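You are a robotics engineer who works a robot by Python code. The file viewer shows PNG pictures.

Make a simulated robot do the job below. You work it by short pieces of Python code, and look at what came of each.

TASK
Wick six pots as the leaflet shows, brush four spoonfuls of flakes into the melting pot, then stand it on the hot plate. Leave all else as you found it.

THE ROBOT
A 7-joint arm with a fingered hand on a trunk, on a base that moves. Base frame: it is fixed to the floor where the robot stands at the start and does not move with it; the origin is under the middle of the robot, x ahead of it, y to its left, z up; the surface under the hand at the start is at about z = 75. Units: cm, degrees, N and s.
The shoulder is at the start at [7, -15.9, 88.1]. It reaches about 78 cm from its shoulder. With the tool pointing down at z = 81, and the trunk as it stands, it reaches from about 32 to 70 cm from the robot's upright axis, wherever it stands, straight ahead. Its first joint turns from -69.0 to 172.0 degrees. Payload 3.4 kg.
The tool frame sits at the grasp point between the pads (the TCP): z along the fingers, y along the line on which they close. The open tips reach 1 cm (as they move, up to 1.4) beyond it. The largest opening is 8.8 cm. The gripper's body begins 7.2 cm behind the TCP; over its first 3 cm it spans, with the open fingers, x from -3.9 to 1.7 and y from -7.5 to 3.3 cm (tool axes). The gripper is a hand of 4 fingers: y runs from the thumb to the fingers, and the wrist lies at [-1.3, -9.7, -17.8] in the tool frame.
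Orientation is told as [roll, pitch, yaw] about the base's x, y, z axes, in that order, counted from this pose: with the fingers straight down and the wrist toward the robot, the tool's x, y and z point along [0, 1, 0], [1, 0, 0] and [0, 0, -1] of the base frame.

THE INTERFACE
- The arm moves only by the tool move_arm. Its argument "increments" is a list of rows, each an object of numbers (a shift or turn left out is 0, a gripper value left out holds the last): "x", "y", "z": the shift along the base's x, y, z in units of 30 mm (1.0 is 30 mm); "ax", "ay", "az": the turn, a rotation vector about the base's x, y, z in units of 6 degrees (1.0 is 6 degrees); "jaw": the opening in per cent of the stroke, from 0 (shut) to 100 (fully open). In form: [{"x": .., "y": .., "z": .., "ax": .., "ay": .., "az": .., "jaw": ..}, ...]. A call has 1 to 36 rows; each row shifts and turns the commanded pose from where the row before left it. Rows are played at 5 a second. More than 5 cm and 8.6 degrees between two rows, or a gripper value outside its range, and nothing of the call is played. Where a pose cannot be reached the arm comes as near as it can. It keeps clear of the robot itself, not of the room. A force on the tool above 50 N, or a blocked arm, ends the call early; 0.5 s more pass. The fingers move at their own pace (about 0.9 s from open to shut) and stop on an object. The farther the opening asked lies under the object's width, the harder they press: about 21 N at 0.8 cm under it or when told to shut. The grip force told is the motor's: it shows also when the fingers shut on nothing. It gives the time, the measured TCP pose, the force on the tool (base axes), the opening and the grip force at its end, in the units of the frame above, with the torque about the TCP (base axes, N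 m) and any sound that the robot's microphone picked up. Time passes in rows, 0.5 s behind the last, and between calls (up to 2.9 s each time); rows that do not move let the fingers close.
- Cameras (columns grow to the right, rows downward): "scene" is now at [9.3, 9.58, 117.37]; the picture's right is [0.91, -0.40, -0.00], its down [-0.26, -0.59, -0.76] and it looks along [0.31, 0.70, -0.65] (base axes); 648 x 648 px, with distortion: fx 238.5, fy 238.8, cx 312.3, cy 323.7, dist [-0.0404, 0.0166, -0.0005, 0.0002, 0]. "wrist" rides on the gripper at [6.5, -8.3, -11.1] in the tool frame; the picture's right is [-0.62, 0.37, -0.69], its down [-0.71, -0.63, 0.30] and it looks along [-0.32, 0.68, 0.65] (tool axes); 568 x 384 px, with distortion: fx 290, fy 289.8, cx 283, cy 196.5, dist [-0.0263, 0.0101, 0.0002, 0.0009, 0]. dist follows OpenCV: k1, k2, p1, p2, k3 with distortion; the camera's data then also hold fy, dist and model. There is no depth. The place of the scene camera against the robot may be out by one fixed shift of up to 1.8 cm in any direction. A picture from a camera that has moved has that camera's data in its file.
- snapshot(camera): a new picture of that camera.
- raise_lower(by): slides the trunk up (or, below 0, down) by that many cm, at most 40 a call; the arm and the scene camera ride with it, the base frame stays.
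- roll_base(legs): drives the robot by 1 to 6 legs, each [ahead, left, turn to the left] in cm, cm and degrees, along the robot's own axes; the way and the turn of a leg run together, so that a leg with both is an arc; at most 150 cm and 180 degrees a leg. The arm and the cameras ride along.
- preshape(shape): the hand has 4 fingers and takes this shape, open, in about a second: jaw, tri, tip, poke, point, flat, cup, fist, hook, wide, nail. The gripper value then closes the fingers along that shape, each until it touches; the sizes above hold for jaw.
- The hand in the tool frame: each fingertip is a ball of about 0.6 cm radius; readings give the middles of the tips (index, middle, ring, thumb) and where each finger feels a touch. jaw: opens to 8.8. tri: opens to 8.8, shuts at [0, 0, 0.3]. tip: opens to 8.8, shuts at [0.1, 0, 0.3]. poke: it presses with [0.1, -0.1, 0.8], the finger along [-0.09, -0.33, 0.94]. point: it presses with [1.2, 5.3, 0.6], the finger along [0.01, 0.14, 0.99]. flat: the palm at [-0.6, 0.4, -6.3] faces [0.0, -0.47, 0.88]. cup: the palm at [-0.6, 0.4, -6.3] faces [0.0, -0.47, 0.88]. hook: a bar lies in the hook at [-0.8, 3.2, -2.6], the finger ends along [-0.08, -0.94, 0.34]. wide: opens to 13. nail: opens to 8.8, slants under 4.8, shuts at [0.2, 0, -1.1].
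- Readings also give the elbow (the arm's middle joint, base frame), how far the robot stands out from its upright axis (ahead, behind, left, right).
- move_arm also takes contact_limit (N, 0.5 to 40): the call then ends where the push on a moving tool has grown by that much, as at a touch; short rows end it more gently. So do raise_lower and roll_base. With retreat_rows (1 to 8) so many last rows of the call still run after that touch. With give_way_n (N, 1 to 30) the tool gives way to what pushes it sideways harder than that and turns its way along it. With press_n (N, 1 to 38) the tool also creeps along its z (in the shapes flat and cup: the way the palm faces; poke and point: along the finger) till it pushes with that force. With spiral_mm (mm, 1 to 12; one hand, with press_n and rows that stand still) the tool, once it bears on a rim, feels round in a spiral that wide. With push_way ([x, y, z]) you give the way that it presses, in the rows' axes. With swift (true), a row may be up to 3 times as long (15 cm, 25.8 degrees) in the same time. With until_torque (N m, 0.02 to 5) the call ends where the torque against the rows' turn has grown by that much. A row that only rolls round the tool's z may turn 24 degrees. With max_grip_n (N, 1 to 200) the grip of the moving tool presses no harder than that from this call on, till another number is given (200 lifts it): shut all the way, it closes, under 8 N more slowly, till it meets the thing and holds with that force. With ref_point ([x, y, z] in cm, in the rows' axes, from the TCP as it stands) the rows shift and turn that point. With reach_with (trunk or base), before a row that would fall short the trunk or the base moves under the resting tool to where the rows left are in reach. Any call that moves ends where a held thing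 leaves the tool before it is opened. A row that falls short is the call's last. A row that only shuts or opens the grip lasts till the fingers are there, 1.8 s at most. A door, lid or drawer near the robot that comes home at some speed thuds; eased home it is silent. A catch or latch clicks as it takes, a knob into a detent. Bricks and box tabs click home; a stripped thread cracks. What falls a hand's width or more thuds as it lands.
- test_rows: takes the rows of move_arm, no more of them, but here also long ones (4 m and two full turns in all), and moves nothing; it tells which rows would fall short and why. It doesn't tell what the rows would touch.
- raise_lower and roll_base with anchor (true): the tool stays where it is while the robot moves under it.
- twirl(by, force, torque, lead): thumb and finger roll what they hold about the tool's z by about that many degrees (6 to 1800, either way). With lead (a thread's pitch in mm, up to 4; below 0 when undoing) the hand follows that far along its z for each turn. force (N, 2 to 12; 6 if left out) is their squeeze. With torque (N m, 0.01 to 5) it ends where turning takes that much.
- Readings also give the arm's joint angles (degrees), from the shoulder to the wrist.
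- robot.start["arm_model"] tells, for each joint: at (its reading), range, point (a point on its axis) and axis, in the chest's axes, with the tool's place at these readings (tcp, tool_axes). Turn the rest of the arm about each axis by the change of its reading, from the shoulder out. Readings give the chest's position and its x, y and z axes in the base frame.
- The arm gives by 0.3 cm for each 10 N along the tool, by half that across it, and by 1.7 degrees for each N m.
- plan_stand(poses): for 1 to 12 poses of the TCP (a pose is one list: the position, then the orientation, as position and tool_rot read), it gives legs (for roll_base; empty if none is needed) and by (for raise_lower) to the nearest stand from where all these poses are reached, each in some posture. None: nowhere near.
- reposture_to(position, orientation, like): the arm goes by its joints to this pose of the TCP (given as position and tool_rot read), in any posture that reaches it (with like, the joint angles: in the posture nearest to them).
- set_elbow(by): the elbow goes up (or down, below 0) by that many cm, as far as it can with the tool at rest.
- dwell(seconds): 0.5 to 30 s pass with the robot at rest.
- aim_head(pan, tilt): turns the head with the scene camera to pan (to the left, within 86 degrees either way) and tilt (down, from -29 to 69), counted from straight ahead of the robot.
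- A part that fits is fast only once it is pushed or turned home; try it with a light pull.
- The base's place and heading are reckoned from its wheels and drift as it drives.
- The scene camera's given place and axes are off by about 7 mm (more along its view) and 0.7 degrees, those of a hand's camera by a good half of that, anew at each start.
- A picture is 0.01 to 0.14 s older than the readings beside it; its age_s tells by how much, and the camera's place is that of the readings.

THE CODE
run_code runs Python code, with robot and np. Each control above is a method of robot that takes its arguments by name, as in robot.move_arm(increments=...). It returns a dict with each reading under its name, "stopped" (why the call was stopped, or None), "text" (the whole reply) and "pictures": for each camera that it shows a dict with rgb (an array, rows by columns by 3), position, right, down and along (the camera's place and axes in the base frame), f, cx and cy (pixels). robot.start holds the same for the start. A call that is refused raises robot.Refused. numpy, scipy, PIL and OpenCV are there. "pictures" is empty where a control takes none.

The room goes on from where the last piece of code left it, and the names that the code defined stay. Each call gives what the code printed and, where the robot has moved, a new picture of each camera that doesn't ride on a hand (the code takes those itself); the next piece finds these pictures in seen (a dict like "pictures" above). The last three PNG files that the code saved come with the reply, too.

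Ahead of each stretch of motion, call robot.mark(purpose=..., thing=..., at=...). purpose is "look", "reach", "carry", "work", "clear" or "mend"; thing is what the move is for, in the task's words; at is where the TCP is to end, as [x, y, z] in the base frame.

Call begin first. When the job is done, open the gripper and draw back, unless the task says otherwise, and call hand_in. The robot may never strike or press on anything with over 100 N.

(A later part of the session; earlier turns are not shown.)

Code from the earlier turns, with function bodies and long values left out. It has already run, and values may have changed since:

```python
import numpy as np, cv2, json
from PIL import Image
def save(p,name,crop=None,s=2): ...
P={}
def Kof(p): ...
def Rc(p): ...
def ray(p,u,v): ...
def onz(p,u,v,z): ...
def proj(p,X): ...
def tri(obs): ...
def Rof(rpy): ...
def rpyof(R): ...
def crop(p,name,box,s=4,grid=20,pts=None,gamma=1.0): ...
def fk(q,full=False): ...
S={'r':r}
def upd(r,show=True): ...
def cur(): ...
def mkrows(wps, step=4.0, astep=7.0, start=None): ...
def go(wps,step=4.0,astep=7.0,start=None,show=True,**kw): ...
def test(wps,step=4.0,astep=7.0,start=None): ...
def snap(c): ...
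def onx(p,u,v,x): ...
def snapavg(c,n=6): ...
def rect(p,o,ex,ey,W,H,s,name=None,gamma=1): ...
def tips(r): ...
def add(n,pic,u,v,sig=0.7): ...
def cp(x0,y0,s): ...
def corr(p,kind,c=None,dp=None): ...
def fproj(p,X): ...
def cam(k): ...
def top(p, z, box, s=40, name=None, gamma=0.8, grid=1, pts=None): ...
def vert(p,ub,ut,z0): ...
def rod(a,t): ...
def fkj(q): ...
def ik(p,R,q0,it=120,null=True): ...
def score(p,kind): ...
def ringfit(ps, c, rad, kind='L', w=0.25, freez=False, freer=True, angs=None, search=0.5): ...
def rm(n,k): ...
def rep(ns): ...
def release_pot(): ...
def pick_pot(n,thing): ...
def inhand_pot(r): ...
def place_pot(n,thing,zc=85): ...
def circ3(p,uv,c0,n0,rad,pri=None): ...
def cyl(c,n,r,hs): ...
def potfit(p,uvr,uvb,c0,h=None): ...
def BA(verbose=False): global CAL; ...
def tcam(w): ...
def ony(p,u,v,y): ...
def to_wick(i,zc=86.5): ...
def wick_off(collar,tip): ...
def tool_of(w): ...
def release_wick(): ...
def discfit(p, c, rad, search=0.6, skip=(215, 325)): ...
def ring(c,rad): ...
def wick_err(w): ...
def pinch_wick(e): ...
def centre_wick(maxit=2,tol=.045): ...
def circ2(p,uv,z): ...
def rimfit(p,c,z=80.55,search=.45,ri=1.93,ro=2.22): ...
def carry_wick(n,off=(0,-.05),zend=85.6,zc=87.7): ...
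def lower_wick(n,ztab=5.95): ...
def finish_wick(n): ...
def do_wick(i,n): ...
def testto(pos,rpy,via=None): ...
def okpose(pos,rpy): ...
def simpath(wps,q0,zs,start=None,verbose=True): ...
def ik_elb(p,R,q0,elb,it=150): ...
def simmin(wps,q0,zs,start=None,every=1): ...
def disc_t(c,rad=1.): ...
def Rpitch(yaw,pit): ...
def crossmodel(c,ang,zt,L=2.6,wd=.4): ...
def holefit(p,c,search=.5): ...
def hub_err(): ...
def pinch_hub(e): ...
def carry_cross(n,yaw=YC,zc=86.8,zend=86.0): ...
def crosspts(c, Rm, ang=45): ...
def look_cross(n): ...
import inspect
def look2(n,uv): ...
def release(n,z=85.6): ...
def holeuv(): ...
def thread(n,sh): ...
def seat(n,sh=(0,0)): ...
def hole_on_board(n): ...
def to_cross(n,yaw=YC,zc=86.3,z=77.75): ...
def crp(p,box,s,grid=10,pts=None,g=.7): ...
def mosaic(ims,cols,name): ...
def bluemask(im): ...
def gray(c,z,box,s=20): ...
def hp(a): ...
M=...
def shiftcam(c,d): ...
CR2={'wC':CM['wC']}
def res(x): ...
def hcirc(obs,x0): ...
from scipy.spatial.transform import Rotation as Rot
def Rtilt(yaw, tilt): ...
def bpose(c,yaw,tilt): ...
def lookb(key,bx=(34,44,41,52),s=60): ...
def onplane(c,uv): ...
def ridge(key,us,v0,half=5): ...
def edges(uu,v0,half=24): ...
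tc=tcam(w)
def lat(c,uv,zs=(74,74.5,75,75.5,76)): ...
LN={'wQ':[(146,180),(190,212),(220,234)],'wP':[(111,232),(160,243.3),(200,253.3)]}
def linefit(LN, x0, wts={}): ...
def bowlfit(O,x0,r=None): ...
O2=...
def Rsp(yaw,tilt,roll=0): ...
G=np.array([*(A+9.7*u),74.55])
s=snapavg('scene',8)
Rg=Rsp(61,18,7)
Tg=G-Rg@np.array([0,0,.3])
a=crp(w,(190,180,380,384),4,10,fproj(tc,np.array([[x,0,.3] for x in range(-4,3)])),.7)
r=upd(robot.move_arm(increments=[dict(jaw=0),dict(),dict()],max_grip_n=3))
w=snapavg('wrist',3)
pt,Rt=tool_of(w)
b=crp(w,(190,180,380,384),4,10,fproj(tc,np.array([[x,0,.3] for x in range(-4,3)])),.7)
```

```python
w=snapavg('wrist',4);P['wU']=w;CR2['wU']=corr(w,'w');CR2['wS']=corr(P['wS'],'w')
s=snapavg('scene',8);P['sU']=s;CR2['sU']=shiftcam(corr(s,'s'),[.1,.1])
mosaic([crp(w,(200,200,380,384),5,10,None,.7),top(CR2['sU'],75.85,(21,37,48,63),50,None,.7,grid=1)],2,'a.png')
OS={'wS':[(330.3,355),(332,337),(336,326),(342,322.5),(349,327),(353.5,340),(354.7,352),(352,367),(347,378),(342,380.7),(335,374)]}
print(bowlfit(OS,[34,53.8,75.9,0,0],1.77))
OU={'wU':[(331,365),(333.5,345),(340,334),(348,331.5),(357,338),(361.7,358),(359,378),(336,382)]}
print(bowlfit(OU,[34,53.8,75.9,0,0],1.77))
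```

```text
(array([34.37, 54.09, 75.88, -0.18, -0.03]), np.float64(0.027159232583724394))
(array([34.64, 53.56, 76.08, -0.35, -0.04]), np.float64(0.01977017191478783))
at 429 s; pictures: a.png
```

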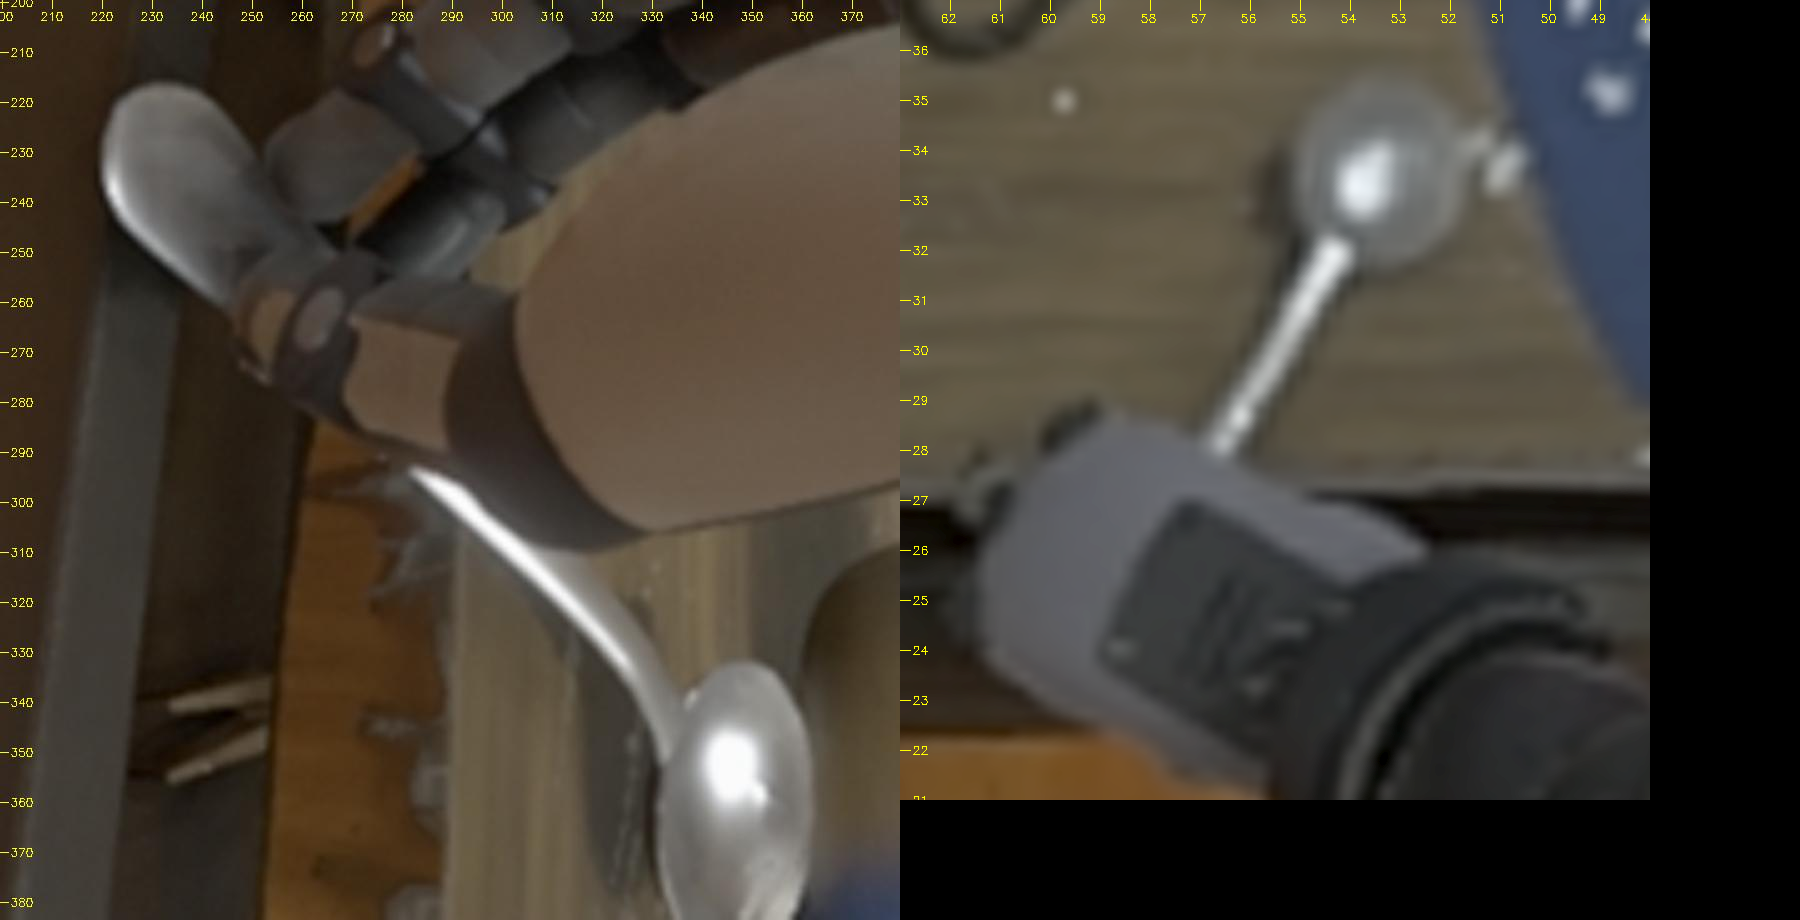

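```python
p,R=cur()
robot.mark(purpose="mend", thing="spoon", at=[float(p[0]-1),float(p[1]),79.0])
go([dict(p=list(p-.9*R[:,2]),step=.25),dict(p=list(p-2.2*R[:,2]),jaw=28,step=1.3),dict(p=list(p-4*R[:,2]))])
w=snapavg('wrist',4);P['wV']=w;CR2['wV']=corr(w,'w')
s=snapavg('scene',8);P['sV']=s;CR2['sV']=shiftcam(corr(s,'s'),[.1,.1])
mosaic([crp(w,(150,200,350,384),5,10,None,.7),top(CR2['sV'],75.85,(21,37,48,63),50,None,.7,grid=1)],2,'a.png')
```

```text
stopped: stopped in row 4: the held thing left the tool; the commanded pose is now the measured one | t=430.4 position=[25.21, 58.78, 75.3] tool_rot=[-17.7, -6.9, 63.2] wrist_force=[0.1, -0.4, 0.3] torque=[0.0, -0.01, 0.01] gripper_width=0.13 finger_force=3.3
    joint angles: [84.3, 30.7, 24.0, 124.9, -31.0, 54.4, -82.3]
    elbow: [25.41, 33.89, 114.03]
    joints allow a turn about the tool's z of: [180.0, -280.0]
    stopped in row 4: the held thing left the tool; the commanded pose is now the measured one
at 431 s; pictures: scene, a.png
```

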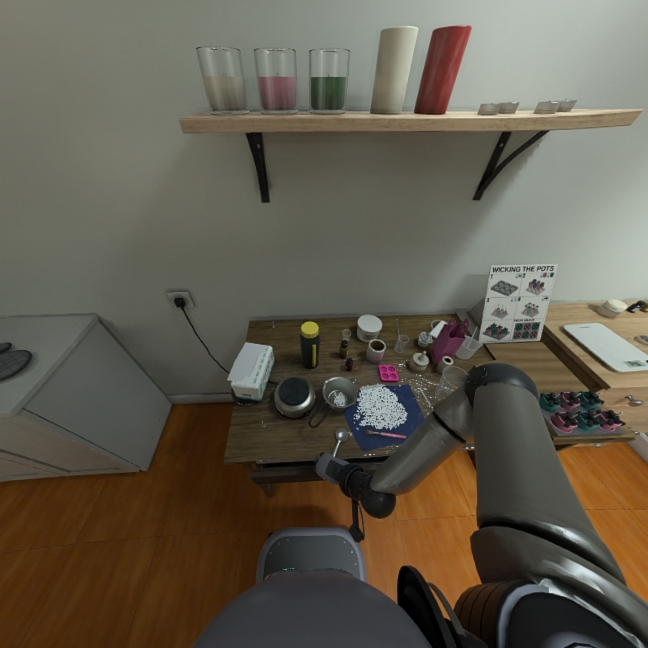

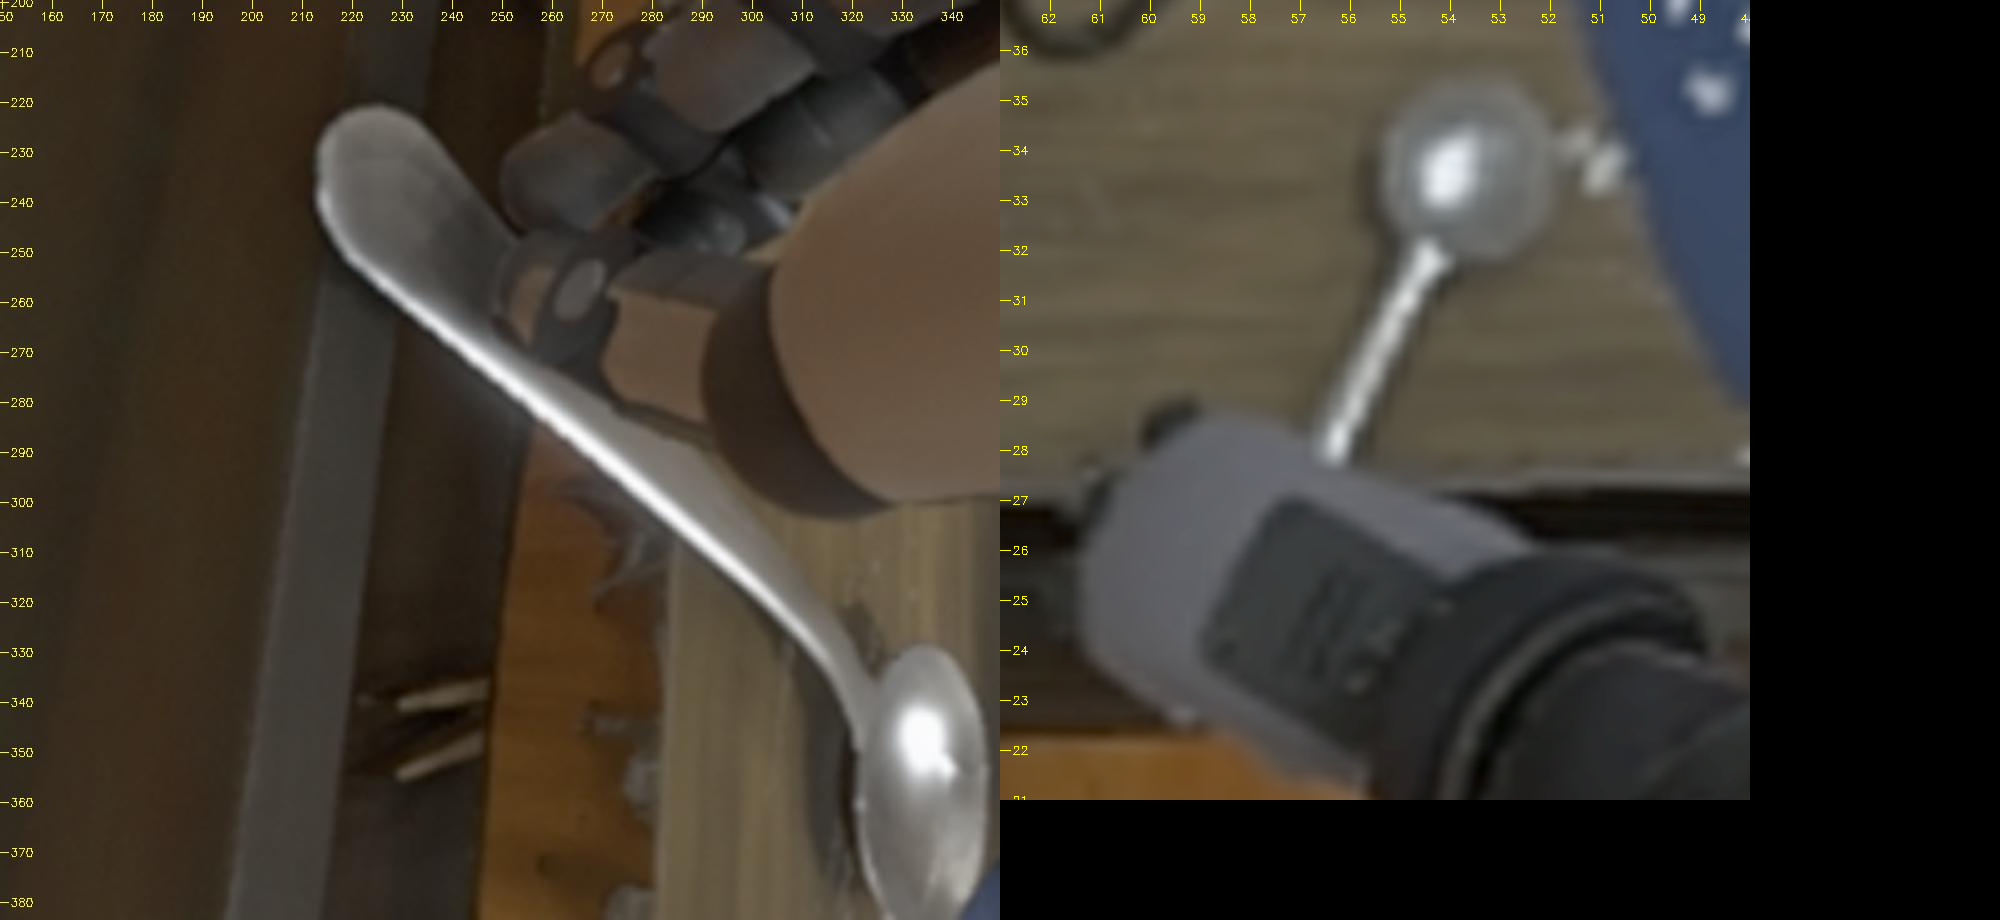

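```python
def Rspoon(head,slope,roll=0):
    # columns d (toward bowl), l (left), n (up); slope>0: bowl end lower; roll>0: left side up
    return (Rot.from_euler('z',head,degrees=True)*Rot.from_euler('y',slope,degrees=True)*Rot.from_euler('x',roll,degrees=True)).as_matrix()
def RF1(head,slope,roll=0,psi=35):
    M=Rspoon(head,slope,roll);d,l,n=M.T;c,s=np.cos(np.radians(psi)),np.sin(np.radians(psi))
    z=d*c+l*s;y=-n;return np.column_stack([np.cross(y,z),y,z])
poses={'pick':([23.87,58.7,74.0],RF1(-28,-18.5,7)),'lean':([44.3,51.5,82.7],RF1(-96,30)),'level':([45.5,62,88],RF1(-96,-5)),'level2':([40,62.5,88],RF1(-60,-5)),'dump':([45,57.5,92],RF1(-96,65)),'brush':([33,39,76.2],Rof([0,0,-15])),'sweep':([42,32,80],Rtilt(0,35))}
q0=np.array(S['r']['joint_angles'] if 'joint_angles' in S['r'] else S['r']['joint angles'])
for base in [(-5.46,63.3),(-12,63.3),(-12,72)]:
    print('base',base)
    for k,(p_,R_) in poses.items():
        Rz=Rot.from_euler('z',1,degrees=True).as_matrix()
        sols=[]
        for qs in ([90,30,30,110,-30,60,-80],[90,30,30,110,60,80,90],[90,20,30,100,-90,70,0],[90,20,30,100,100,-70,0],[70,20,30,100,0,-60,90]):
            q,e,m,pts=ik(Rz@(np.array(p_)-[*base,119]),Rz@R_,qs)
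            if e<.3 and not any(np.abs(q-s_[0]).max()<25 for s_ in sols): sols.append((q,m))
        print(' ',k,[(np.round(q).astype(int).tolist(),int(m)) for q,m in sols])
```

```text
base (-5.46, 63.3)
  pick [([14, 33, 77, 94, -67, 82, 115], 33), ([1, 34, 93, 94, 104, -72, -69], 42)]
  lean [([57, 30, 94, 96, 29, 89, 139], 26)]
  level [([76, -15, 58, 54, 57, 102, 136], 8), ([36, -18, 131, 54, 141, -108, -81], 5)]
  level2 [([80, 2, 54, 102, 33, 102, 138], 13), ([9, 3, 125, 102, 133, -92, -109], 22)]
  dump [([132, -3, 16, 112, 11, 10, -105], 20), ([62, 41, 105, 112, 47, 70, 147], 25), ([134, -8, 13, 112, -15, 11, -75], 14), ([135, -14, 9, 112, 144, -13, 132], 8)]
  brush [([90, 62, 34, 119, 5, 53, -58], 25), ([105, 21, -2, 119, -1, 52, -7], 25)]
  sweep [([104, 33, 16, 104, 24, 57, -77], 39), ([107, 19, 4, 104, -153, -51, 118], 10)]
base (-12, 63.3)
  pick [([19, 32, 80, 91, -62, 74, 114], 40), ([10, 33, 93, 91, 111, -67, -69], 47)]
  lean [([106, -18, 5, 78, -76, -27, -23], 4), ([63, 23, 91, 78, 35, 80, 133], 35)]
  level []
  level2 [([77, 5, 61, 90, 27, 94, 126], 20), ([95, -10, 38, 90, -130, -80, -36], 12), ([20, 1, 127, 90, 141, -88, -108], 20)]
  dump [([126, -4, 14, 95, -4, 0, -90], 19), ([71, 35, 98, 95, 55, 62, 140], 31), ([117, 16, 35, 95, -99, -21, -16], 39), ([126, -4, 14, 95, 129, 1, 136], 19)]
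  brush [([92, 52, 35, 107, 15, 45, -60], 37), ([105, 21, 3, 107, 5, 40, -14], 37)]
  sweep [([101, 25, 16, 89, 34, 46, -82], 48), ([103, 16, 6, 89, -144, -41, 109], 20)]
base (-12, 72)
  pick [([58, -23, -18, 95, 20, 103, -170], 0), ([22, 45, 77, 95, -65, 72, 124], 43), ([14, 46, 87, 95, 111, -67, -58], 48)]
  lean [([64, 36, 90, 84, 37, 73, 129], 41), ([104, 8, 20, 84, -107, -36, -21], 31)]
  level [([78, -5, 56, 51, 54, 92, 129], 18), ([42, -8, 134, 51, 148, -99, -85], 12), ([86, -13, 34, 51, -103, -82, -47], 10)]
  level2 [([76, 23, 62, 102, 18, 92, 123], 22), ([103, -5, 26, 102, -134, -72, -25], 17), ([19, 17, 129, 102, 150, -86, -108], 13)]
  dump [([126, 13, 12, 98, -29, -2, -82], 35), ([80, 49, 86, 98, 66, 51, 133], 38), ([127, 5, 6, 98, -99, 7, -5], 28), ([126, 14, 14, 98, 120, 3, 128], 37)]
  brush [([99, 59, 25, 100, 9, 31, -60], 44), ([105, 22, -11, 100, -18, 35, 10], 44)]
  sweep [([102, 31, 8, 82, 26, 35, -77], 54), ([102, 33, 11, 82, -154, -36, 99], 10)]
at 431 s; pictures: none, as the robot has not moved
```

```python
p,R=cur()
robot.mark(purpose="mend", thing="spoon", at=[17.,68.,82.])
go([dict(p=list(p-1.5*R[:,2]),jaw=28,step=1.5),dict(p=list(p-4*R[:,2])),dict(p=[23.5,59,82])],show=False)
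r=upd(robot.roll_base(legs=[[-7,8.5,0]]));print(r['text'])
s=snapavg('scene',8);P['sW']=s;CR2['sW']=corr(s,'s')
w=snapavg('wrist',4);P['wW']=w;CR2['wW']=corr(w,'w')
top(CR2['sW'],75.1,(20,56,24,66),26,'a.png',.7,grid=2)
crop(w,'b.png',(0,0,568,384),2,50,None,.7)
```

```text
stopped: None | t=433.6 position=[16.48, 67.32, 82.02] tool_rot=[-17.6, -6.8, 63.1] wrist_force=[0.0, -0.7, 0.1] torque=[0.01, -0.03, 0.01] gripper_width=2.41 finger_force=0.1
    joint angles: [96.2, 34.1, 21.2, 140.3, -25.2, 57.8, -87.3]
    elbow: [18.01, 40.95, 119.14]
t: 433.6
position: [16.48, 67.32, 82.02]
tool_rot: [-17.6, -6.8, 63.1]
wrist_force: [0.0, -0.7, 0.1]
torque: [0.01, -0.03, 0.01]
gripper_width: 2.41
finger_force: 0.1
shape: tri
fingertips: [[0.74, 1.77, 0.34], [-0.76, 1.73, 0.31], [-2.13, -0.56, -4.67], [-0.05, -1.93, 0.27]]
joint angles: [96.2, 34.1, 21.2, 140.3, -25.2, 57.8, -87.3]
elbow: [18.01, 40.95, 119.14]
trunk travel left (down, up): [-81.1, 2.9]
robot x, y, heading: [-12.55, 71.93, -1.0]
stands out: [38.4, 25.0, 25.9, 37.9]
chest position: [-12.55, 71.97, 118.74]
chest axes: [[0.9998, -0.0175, 0.0003], [0.0175, 0.9998, 0.0005], [-0.0003, -0.0005, 1.0]]
head pan, tilt: [0.0, 45.1]
at 434 s; pictures: scene, a.png, b.png
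```

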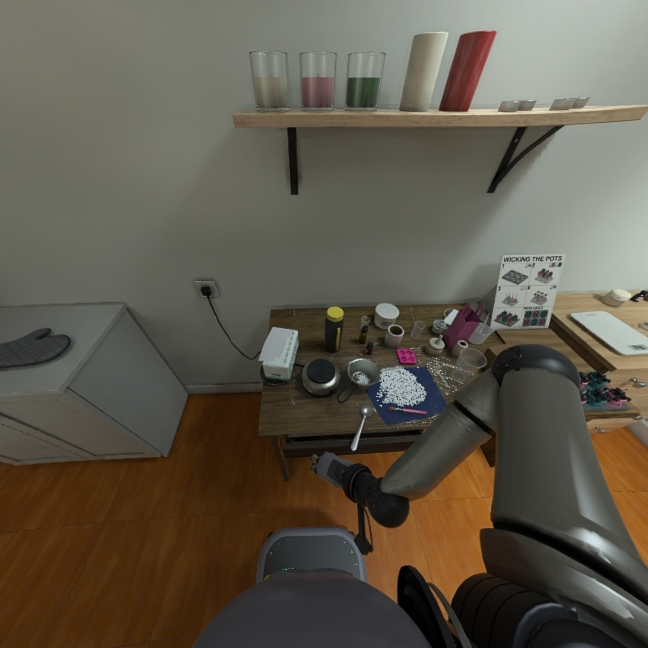

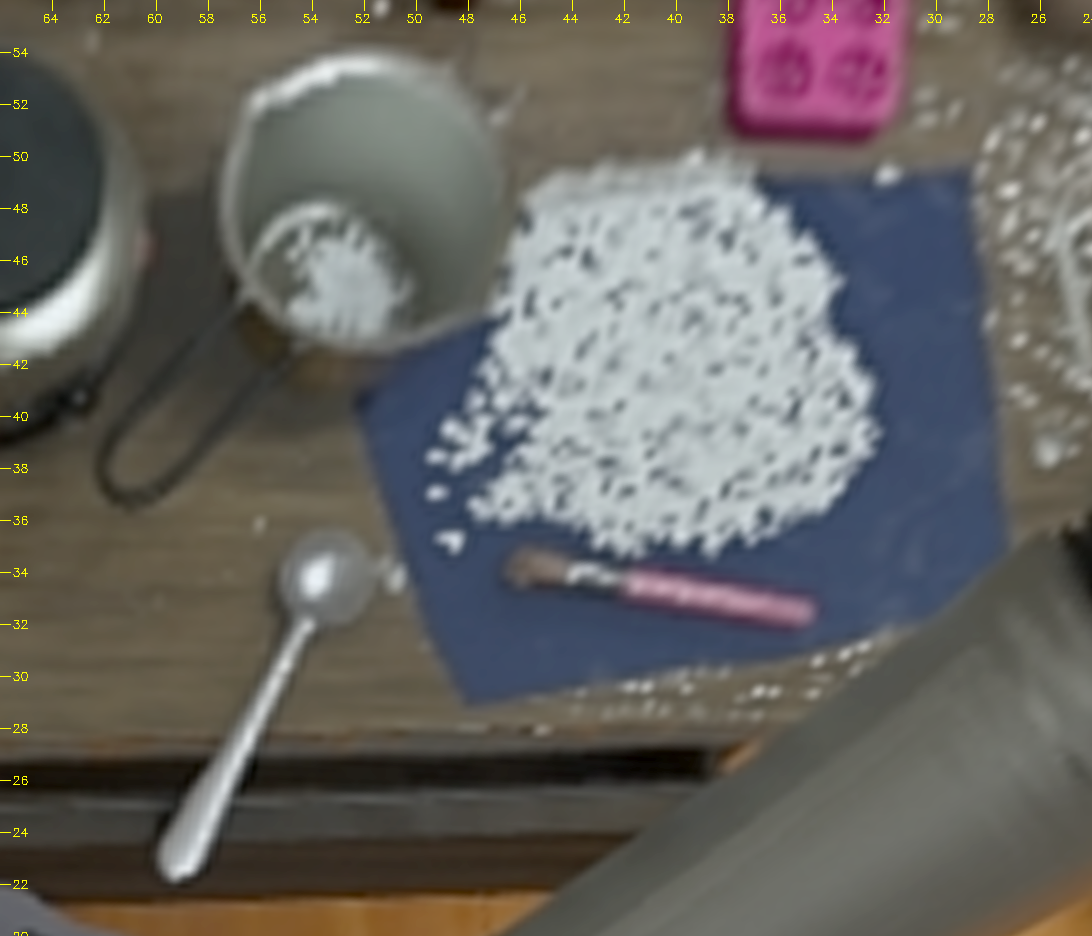

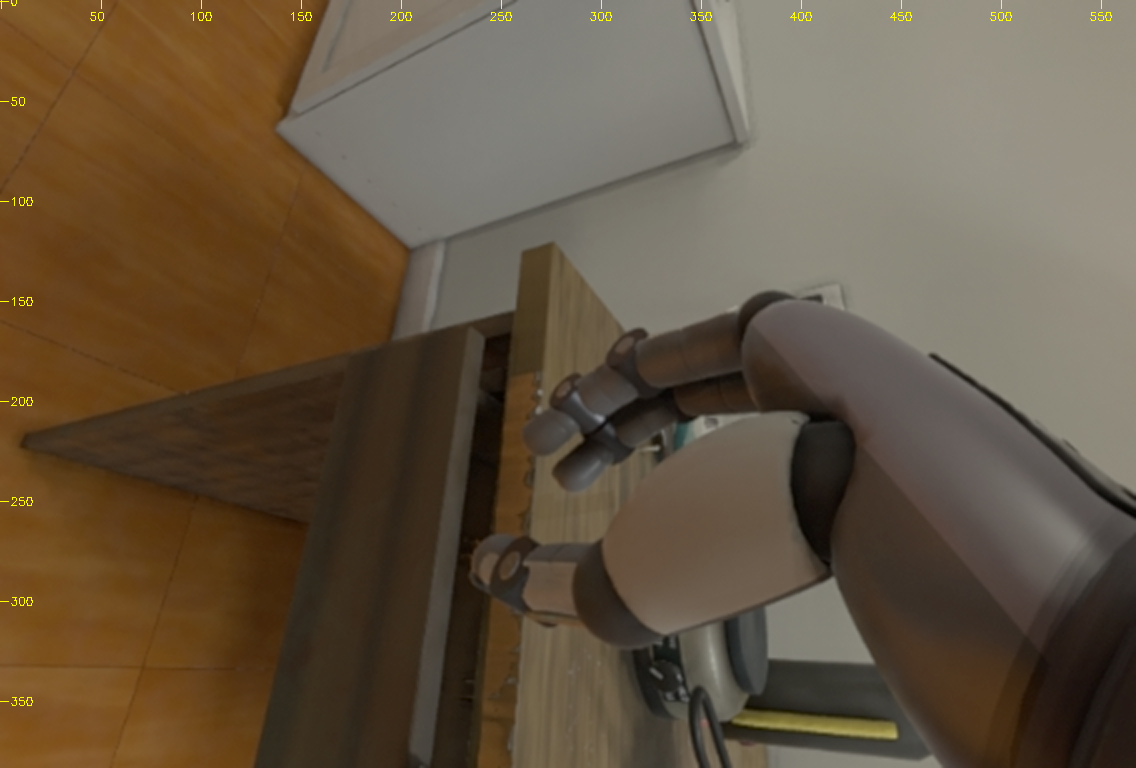

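```python
Gs=np.array([23.85,58.5,74.15]);Rp=RF1(-27.6,-18.5,7)
Tp=Gs-Rp@np.array([0.05,0,.3]);pre=Tp-4*Rp[:,2]
p,R=cur()
def tst(wps,start=None):
    rows=mkrows(wps,step=60,astep=60,start=start);r=robot.test_rows(increments=rows);print(len(rows),r['text']);return r
w1=[dict(p=[18.5,60,79],R=Rp),dict(p=list(pre)),dict(p=list(Tp))]
tst(w1)
w2=w1+[dict(p=list(Tp+[0,0,12]),R=RF1(-27.6,-10,0)),dict(p=[44.3,51.5,90],R=RF1(-96,15)),dict(p=[44.3,51.5,82.7],R=RF1(-96,30)),dict(p=[44.3,51.5,88],R=RF1(-96,0)),dict(p=[42,62.5,89],R=RF1(-75,-5)),dict(p=[43.5,57.5,92],R=RF1(-75,65)),dict(p=[44.3,51.5,82.7],R=RF1(-96,30))]
tst(w2)
w3=w2+[dict(p=[42,53,92]),dict(p=[33,39,85],R=Rof([0,0,-15])),dict(p=[33,39,76.2])]
tst(w3)
def simq(wps,q0,start=None,every=3):
    base=np.array(S['r']['chest position'] if 'chest position' in S['r'] else S['r']['chest_position']);Rz=Rot.from_euler('z',1,degrees=True).as_matrix()
    rows=mkrows(wps,step=3,astep=6,start=start);p,R=cur() if start is None else start;q=np.array(q0,float)
    for i,row in enumerate(rows):
        p=p+3*np.array([row['x'],row['y'],row['z']]);R=Rot.from_rotvec(6*np.array([row['ax'],row['ay'],row['az']]),degrees=True).as_matrix()@R
        q,e,m,pts=ik(Rz@(p-base),Rz@R,q,6,null=False)
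        if i%every==0 or i==len(rows)-1: print(np.round(p),np.round(q).astype(int),'e%.1f'%e,'elb',np.round(pts[3]+base),'wr',np.round(pts[5]+base))
    return q
print(S['r'].keys())
```

```text
5 would fall short: row 3 (row 3: the arm would meet the robot's body; short by 0.4 cm and 7.0 degrees; another posture of the arm reaches the last pose; with reach_with the robot looks for a place from which the rows are in reach)
fingertips at the last pose, as now bent (base frame): [[24.5, 57.8, 72.4], [24.3, 59.3, 72.3], [18.7, 59.9, 72.8], [23.2, 58.6, 75.8]]
14 would fall short: row 3, 8, 9, 10, 11, 12, 14 (row 3: the arm would meet the robot's body; short by 0.4 cm and 7.0 degrees; another posture of the arm reaches the last pose; with reach_with the robot looks for a place from which the rows are in reach)
fingertips at the last pose, as now bent (base frame): [[43.9, 51.9, 80.7], [45.2, 52.5, 81.2], [43.7, 55.7, 85.7], [44.3, 50.3, 84.1]]
19 would fall short: row 3, 8, 9, 10, 11, 12, 14 (row 3: the arm would meet the robot's body; short by 0.4 cm and 7.0 degrees; another posture of the arm reaches the last pose; with reach_with the robot looks for a place from which the rows are in reach)
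fingertips at the last pose, as now bent (base frame): [[34.9, 39.2, 75.8], [34.5, 37.7, 75.8], [31.9, 37.1, 80.8], [31.2, 39.5, 75.8]]
dict_keys(['stopped', 'text', 't', 'position', 'tool_rot', 'wrist_force', 'torque', 'gripper_width', 'finger_force', 'shape', 'fingertips', 'joint angles', 'elbow', 'trunk travel left (down, up)', 'robot x, y, heading', 'stands out', 'chest position', 'chest axes', 'head pan, tilt', 'pictures'])
at 434 s; pictures: scene
```

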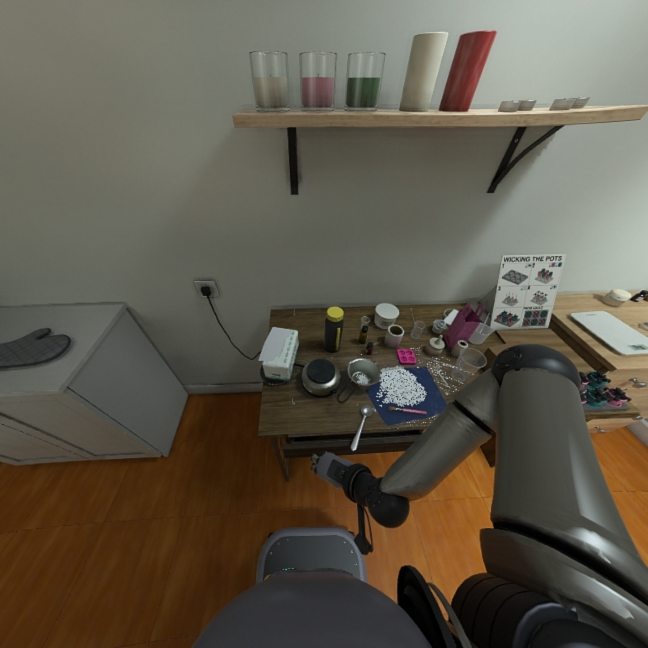

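```python
q0=S['r']['joint angles']
q=simq(w2,q0,every=4)
```

```text
[17. 67. 82.] [ 97  30  21 141 -21  61 -92] e0.0 elb [ 19.  43. 119.] wr [ 7. 60. 98.]
[17. 66. 81.] [  96   16   21  141   -9   73 -108] e0.0 elb [ 22.  49. 119.] wr [ 6. 62. 98.]
[17. 65. 81.] [  92    3   20  138    1   86 -122] e0.0 elb [ 22.  55. 117.] wr [ 4. 64. 96.]
[18. 63. 80.] [  86   -8   16  133    9   97 -135] e0.0 elb [ 22.  61. 114.] wr [ 2. 65. 93.]
[18. 62. 80.] [  79  -17    8  126   15  105 -148] e0.0 elb [ 20.  65. 111.] wr [ 0. 64. 89.]
[18. 61. 79.] [  70  -23   -2  118   20  112 -160] e0.0 elb [ 18.  67. 107.] wr [-1. 62. 85.]
[19. 59. 77.] [  60  -22  -12  106   19  114 -172] e0.0 elb [ 16.  66. 103.] wr [-1. 58. 80.]
[24. 59. 74.] [  60  -20  -16   96   17  104 -172] e0.0 elb [ 16.  65. 103.] wr [ 4. 58. 77.]
[24. 59. 86.] [  91  -23   -4  133   14  101 -171] e0.1 elb [ 20.  67. 116.] wr [ 5. 58. 93.]
[30. 56. 87.] [ 107  -14    7  129   25   78 -170] e0.0 elb [ 21.  63. 124.] wr [12. 62. 96.]
[36. 54. 88.] [ 116  -15    8  116   46   52 -172] e0.2 elb [ 20.  64. 128.] wr [22. 65. 99.]
[43. 52. 90.] [ 116  -20    0   92   94   30 -172] e10.6 elb [ 19.  65. 128.] wr [ 34.  66. 102.]
[44. 51. 83.] [ 107   -6    4   82   88   23 -172] e9.4 elb [ 22.  59. 124.] wr [36. 62. 99.]
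[44. 51. 87.] [ 102   -9   11   74   93   52 -172] e15.1 elb [ 22.  61. 122.] wr [37. 68. 98.]
[43. 60. 89.] [ 106  -23   10   83   86   55 -172] e13.3 elb [ 20.  67. 123.] wr [31. 74. 97.]
[42. 61. 90.] [ 119  -23    7   96   84   31 -172] e10.8 elb [ 18.  67. 129.] wr [ 31.  71. 103.]
[43. 60. 91.] [ 127  -14    4  102   54    6 -172] e0.0 elb [ 18.  63. 133.] wr [ 32.  64. 108.]
[43. 58. 92.] [ 128   11    9   99   42   -9 -172] e0.0 elb [ 18.  51. 133.] wr [ 35.  56. 110.]
[44. 55. 88.] [ 122    2    4   95   45   -2 -165] e0.0 elb [ 20.  55. 131.] wr [ 35.  57. 106.]
[44. 51. 83.] [ 101  -23  -28   84   60   -5 -140] e7.8 elb [ 21.  66. 122.] wr [36. 56. 99.]
at 434 s; pictures: none, as the robot has not moved
```

```python
def chest():
    return np.array(S['r']['chest position']),np.array(S['r']['chest axes']).T   # pos, R (cols = axes in base)
c,Rc=chest();print(Rc)
Rc=Rot.from_euler('z',-1.0,degrees=True).as_matrix()
def fkw(q):
    c=np.array(S['r']['chest position']);p,R,pts,J=fkj(np.array(q,float));return c+Rc@p,Rc@R,c+pts@Rc.T
def ikw(p,R,q0,**k):
    c=np.array(S['r']['chest position']);return ik(Rc.T@(np.array(p)-c),Rc.T@R,q0,**k)
print(fkw(q0)[0],cur()[0])
HPTS=np.array([[0,0,1],[0,5.5,0],[0,-5.5,0],[6.5,-8.3,-11.1],[-3.9,3.3,-7],[1.7,3.3,-7]])
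def jpath(qa,qb,n=10):
    for t in np.linspace(0,1,n+1):
        p,R,pts=fkw(np.array(qa)*(1-t)+np.array(qb)*t);H=p+HPTS@R.T
        print('%.1f'%t,'tcp',np.round(p),'cam',np.round(H[3]),'wr',np.round(pts[5]),'elb',np.round(pts[3]),'minz %.1f maxx %.1f'%(H[:,2].min(),H[:,0].max()))
via=pre+np.array([0,-1,5.])
qv,e,m,_=ikw(via,Rp,[22,45,77,95,-65,72,124]);print(via,np.round(qv),e,m)
jpath(q0,qv)
```

```text
[[ 1.    0.02 -0.  ]
 [-0.02  1.   -0.  ]
 [ 0.    0.    1.  ]]
[16.41 67.25 81.91] [16.48 67.32 82.02]
[19.83 56.88 77.74] [ 12.  56.  86. 108. -71.  70. 119.] 3.603375472948777e-14 35.989044245147184
0.0 tcp [16. 67. 82.] cam [ 4. 63. 89.] wr [ 7. 59. 98.] elb [ 18.  41. 119.] minz 81.0 maxx 18.9
0.1 tcp [16. 71. 82.] cam [ 4. 68. 90.] wr [ 7. 60. 96.] elb [ 17.  40. 115.] minz 80.1 maxx 19.9
0.2 tcp [16. 73. 82.] cam [ 5. 71. 91.] wr [ 7. 61. 95.] elb [ 16.  39. 112.] minz 80.2 maxx 21.1
0.3 tcp [17. 75. 82.] cam [ 7. 72. 93.] wr [ 6. 62. 93.] elb [ 14.  39. 109.] minz 81.0 maxx 22.5
0.4 tcp [18. 76. 83.] cam [ 9. 72. 94.] wr [ 6. 62. 91.] elb [ 12.  38. 107.] minz 82.0 maxx 23.7
0.5 tcp [20. 75. 83.] cam [11. 70. 94.] wr [ 5. 62. 90.] elb [ 10.  38. 105.] minz 80.9 maxx 24.7
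0.6 tcp [21. 73. 82.] cam [12. 66. 93.] wr [ 5. 62. 88.] elb [  8.  37. 103.] minz 78.4 maxx 25.2
0.7 tcp [22. 70. 82.] cam [13. 62. 91.] wr [ 4. 61. 86.] elb [  5.  36. 102.] minz 76.3 maxx 25.1
0.8 tcp [22. 66. 81.] cam [12. 58. 89.] wr [ 3. 60. 84.] elb [  3.  36. 101.] minz 74.4 maxx 24.5
0.9 tcp [21. 62. 79.] cam [10. 53. 86.] wr [ 2. 58. 83.] elb [ -0.  35. 101.] minz 73.0 maxx 23.3
1.0 tcp [20. 57. 78.] cam [ 8. 49. 83.] wr [-0. 56. 81.] elb [ -3.  34. 101.] minz 72.0 maxx 21.7
at 434 s; pictures: none, as the robot has not moved
```

```python
via=Tp-5.5*Rp[:,2]+np.array([0,-1,4.5]);qv,e,m,_=ikw(via,Rp,qv);print(via,np.round(qv))
robot.mark(purpose="reach", thing="spoon", at=[float(x) for x in Tp])
r=upd(robot.reposture_to(position=[float(x) for x in via],orientation=[float(x) for x in rpyof(Rp)],like=[float(x) for x in qv]))
print(np.round(cur()[1]-Rp,3))
tst([dict(p=list(Tp-2.5*Rp[:,2])),dict(p=list(Tp))]+w2[3:])
```

```text
[18.43 56.65 76.75] [  9.  55.  86. 106. -74.  71. 121.]
stopped: None | t=437.6 position=[18.38, 56.62, 76.77] tool_rot=[165.4, 70.3, -6.2] wrist_force=[-0.1, -0.1, 0.3] torque=[0.0, 0.04, -0.02] gripper_width=2.45 finger_force=0.0
    joint angles: [8.8, 55.0, 86.7, 105.9, -74.0, 71.1, 120.9]
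    elbow: [-3.71, 34.41, 100.62]
[[-0. -0.  0.]
 [-0.  0. -0.]
 [-0. -0.  0.]]
11 every row is in reach
fingertips at the last pose, as now bent (base frame): [[44.0, 51.9, 80.8], [45.3, 52.5, 81.2], [43.8, 55.7, 85.7], [44.4, 50.4, 84.2]]
at 438 s; pictures: scene
```

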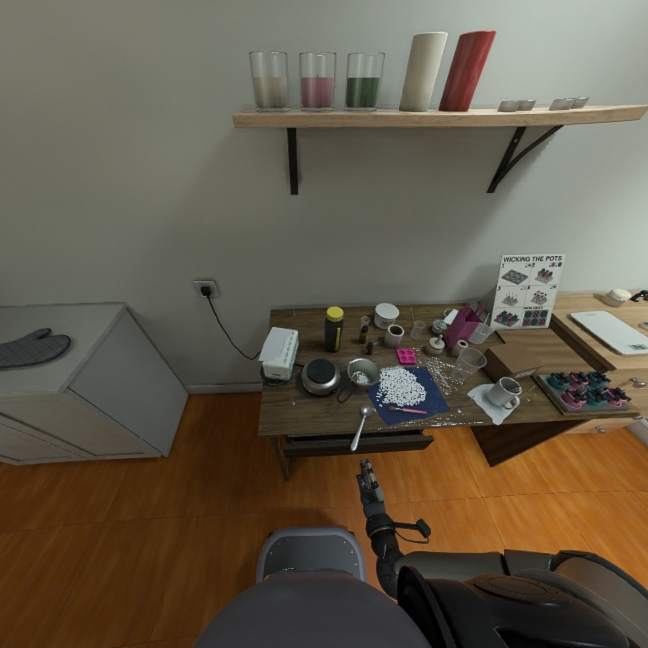

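```python
upd(robot.preshape(shape='tip'),False)
go([dict(p=list(Tp-4.6*Rp[:,2]+[0,-.3,1.5]),R=Rp,jaw=22,step=1.6),dict(p=list(Tp-3.5*Rp[:,2]),step=1),dict(p=list(Tp-2.4*Rp[:,2]),step=.6)]);print(S['r']['fingertips'])
w=snapavg('wrist',4);P['wX']=w;CR2['wX']=corr(w,'w');pt,Rt=tool_of(w);print(pt)
s=snapavg('scene',8);P['sX']=s;CR2['sX']=corr(s,'s')
M=Rspoon(-27.6,-18.5,7)
line=np.array([Gs+k*M[:,0] for k in range(-1,7)])
crop(w,'a.png',(20,130,360,340),4,20,fproj(CR2['wX'],line),.7)
ftw=pt+np.array(S['r']['fingertips'])[[0,3]]@Rt.T
crop(s,'b.png',(335,395,395,475),12,10,fproj(CR2['sX'],np.vstack([line,ftw])),.7)
```

```text
stopped: None | t=440.4 position=[21.4, 58.18, 73.35] tool_rot=[165.1, 70.3, -6.4] wrist_force=[0.1, 0.2, -0.6] torque=[-0.03, -0.01, 0.01] gripper_width=1.95 finger_force=0.0
    joint angles: [12.0, 47.0, 86.8, 94.8, -72.1, 68.2, 123.5]
    elbow: [-2.05, 37.57, 98.28]
    joints allow a turn about the tool's z of: [30.0, -100.0]
[[0.0, 1.65, 0.3], [-0.66, -0.32, -3.92], [-2.08, -0.62, -4.58], [-0.04, -1.69, 0.3]]
Traceback (most recent call last):
  File "code188", line 3, in <module>
    w=snapavg('wrist',4);P['wX']=w;CR2['wX']=corr(w,'w');pt,Rt=tool_of(w);print(pt)
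                                             ~~~~^^^^^^^
  File "code9", line 23, in corr
    q=dict(p);R=Rc(p)
                ~~^^^
TypeError: 'numpy.ndarray' object is not callable
at 440 s; pictures: scene
```

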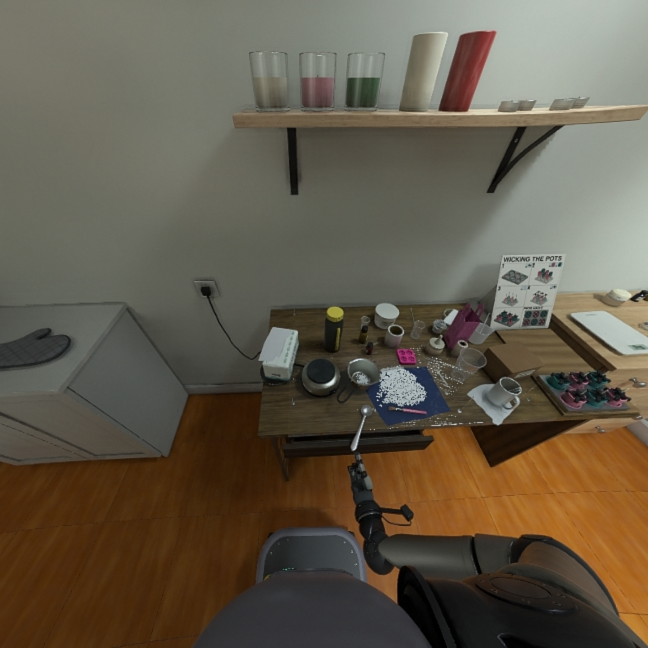

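```python
RCH=Rc.copy()
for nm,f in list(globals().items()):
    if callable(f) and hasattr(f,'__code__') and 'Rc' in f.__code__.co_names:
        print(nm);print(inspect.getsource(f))
```

```text
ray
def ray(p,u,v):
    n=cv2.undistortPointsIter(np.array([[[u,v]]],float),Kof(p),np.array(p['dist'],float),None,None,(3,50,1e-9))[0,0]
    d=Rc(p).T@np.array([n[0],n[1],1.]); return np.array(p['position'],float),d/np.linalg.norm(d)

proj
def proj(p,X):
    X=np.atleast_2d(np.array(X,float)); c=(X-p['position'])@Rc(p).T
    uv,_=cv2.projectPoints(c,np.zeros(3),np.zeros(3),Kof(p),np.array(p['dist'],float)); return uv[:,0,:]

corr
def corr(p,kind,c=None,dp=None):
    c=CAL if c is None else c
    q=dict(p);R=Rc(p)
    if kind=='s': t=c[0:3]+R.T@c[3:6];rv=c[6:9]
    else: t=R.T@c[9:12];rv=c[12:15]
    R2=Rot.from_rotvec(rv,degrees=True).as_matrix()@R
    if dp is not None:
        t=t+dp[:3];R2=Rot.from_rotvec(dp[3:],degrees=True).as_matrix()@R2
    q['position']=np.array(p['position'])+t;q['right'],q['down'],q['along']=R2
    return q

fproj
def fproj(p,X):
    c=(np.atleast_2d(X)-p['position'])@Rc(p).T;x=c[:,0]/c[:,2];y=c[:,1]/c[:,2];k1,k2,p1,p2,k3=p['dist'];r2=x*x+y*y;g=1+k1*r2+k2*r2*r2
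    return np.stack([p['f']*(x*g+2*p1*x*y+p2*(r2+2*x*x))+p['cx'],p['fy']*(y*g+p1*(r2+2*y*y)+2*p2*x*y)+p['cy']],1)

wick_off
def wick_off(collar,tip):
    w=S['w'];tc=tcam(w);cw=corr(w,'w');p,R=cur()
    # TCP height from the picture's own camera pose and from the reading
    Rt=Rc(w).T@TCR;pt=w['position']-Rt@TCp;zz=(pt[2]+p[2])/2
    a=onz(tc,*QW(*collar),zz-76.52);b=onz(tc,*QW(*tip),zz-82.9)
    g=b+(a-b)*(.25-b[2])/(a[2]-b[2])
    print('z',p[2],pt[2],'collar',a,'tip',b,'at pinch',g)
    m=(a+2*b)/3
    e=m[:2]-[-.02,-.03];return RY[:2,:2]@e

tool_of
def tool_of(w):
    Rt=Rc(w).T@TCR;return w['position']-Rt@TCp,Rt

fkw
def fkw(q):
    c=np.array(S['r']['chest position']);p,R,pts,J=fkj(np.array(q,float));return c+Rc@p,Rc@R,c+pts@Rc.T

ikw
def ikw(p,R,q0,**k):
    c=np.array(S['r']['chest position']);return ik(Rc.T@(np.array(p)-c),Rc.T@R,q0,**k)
at 440 s; pictures: none, as the robot has not moved
```

```python
def Rc(p): return np.array([p['right'],p['down'],p['along']],float)
def fkw(q):
    c=np.array(S['r']['chest position']);p,R,pts,J=fkj(np.array(q,float));return c+RCH@p,RCH@R,c+pts@RCH.T
def ikw(p,R,q0,**k):
    c=np.array(S['r']['chest position']);return ik(RCH.T@(np.array(p)-c),RCH.T@R,q0,**k)
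print(np.abs(corr(P['wW'],'w')['position']-CR2['wW']['position']).max())
w=snapavg('wrist',4);P['wX']=w;CR2['wX']=corr(w,'w');pt,Rt=tool_of(w);print(pt)
s=snapavg('scene',8);P['sX']=s;CR2['sX']=corr(s,'s')
MS=Rspoon(-27.6,-18.5,7)
line=np.array([Gs+k*MS[:,0] for k in range(-1,7)])
crop(w,'a.png',(20,130,360,340),4,20,fproj(CR2['wX'],line),.7)
ftw=pt+np.array(S['r']['fingertips'])[[0,3]]@Rt.T
crop(s,'b.png',(335,395,395,475),12,10,fproj(CR2['sX'],np.vstack([line,ftw])),.7)
```

```text
0.0
[21.32 58.02 73.29]
at 440 s; pictures: a.png, b.png
```

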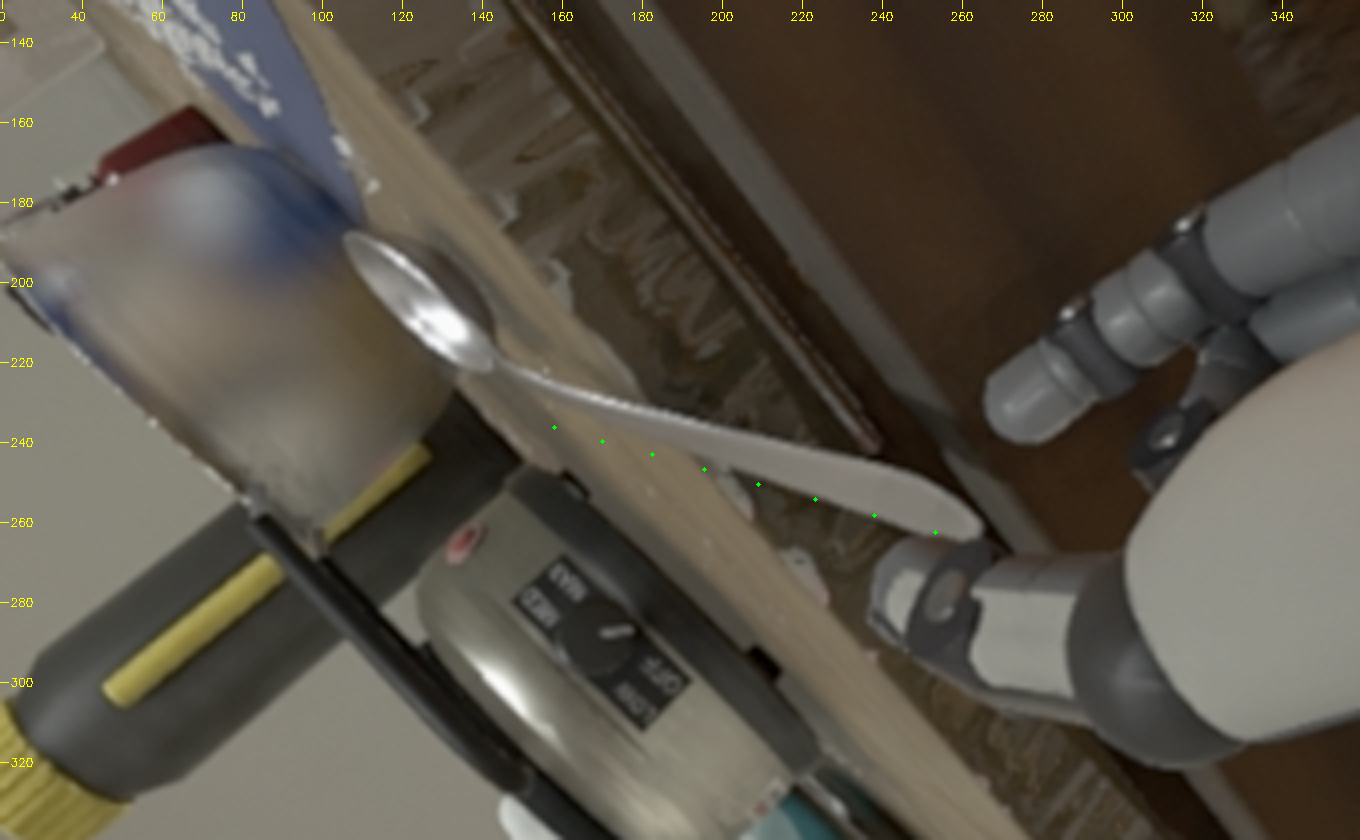

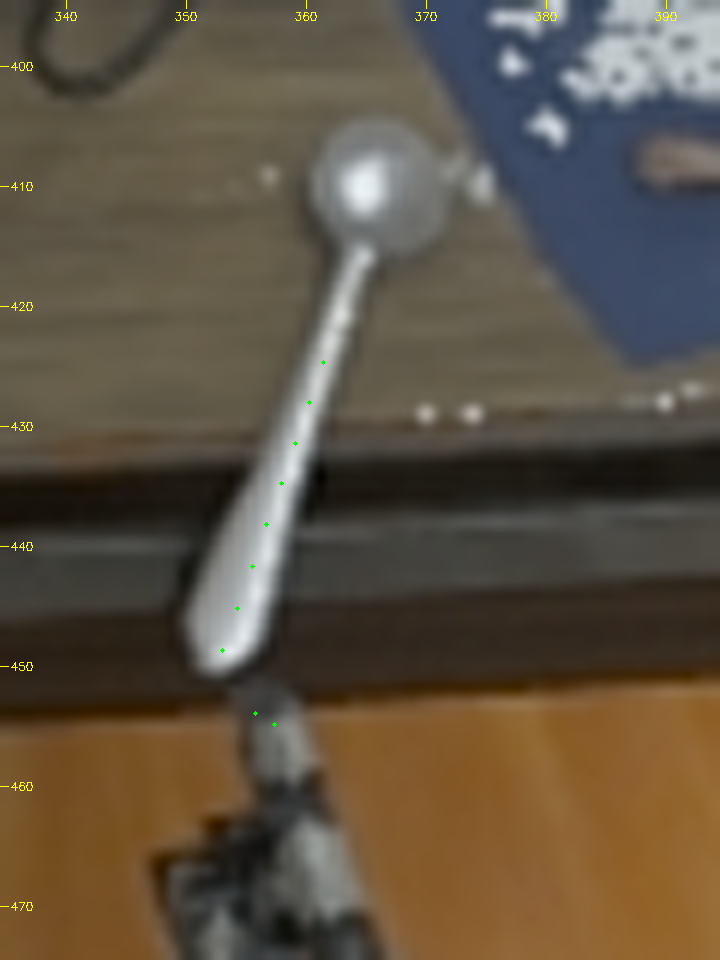

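```python
A=np.array([33.4,53.5]);u=-MS[:2,0]/np.linalg.norm(MS[:2,0])
print(linefit({'wX':[(250,255.5),(235,250),(205,241),(180,233)],'sX':[(353.2,445.5),(356,438),(358.6,431)]},[0,75,0,74]))
print('end',tri([(CR2['wX'],261,261),(CR2['sX'],352.3,450.3)]))
CR2['bX']=CR2['wX']
OX={'wX':[(105.5,188.5),(112,188.5),(125,196),(138,209),(143,221),(136,221),(122,211),(110,199)],'sX':[(365.8,404.3),(371.7,410),(366,415.8),(360.5,410)]}
print(bowlfit(OX,[33.4,53.5,75.9,0,0],1.77))
crop(w,'a.png',(95,175,165,240),14,10,None,.7)
```

```text
((array([27.28, 56.9 , 74.7 ]), array([23.77, 58.82, 73.53])), array([ 0.18, 74.7 ,  0.26, 73.53]), array([-0.02,  0.02, -0.  , -0.  , -0.  ,  0.  , -0.  ]))
end (array([22.73, 59.11, 73.49]), [array([0.8, 0.4]), array([ 0.1, -0.1])])
(array([33.45, 53.62, 75.9 , -0.2 ,  0.05]), np.float64(0.03838388249305821))
at 440 s; pictures: a.png
```

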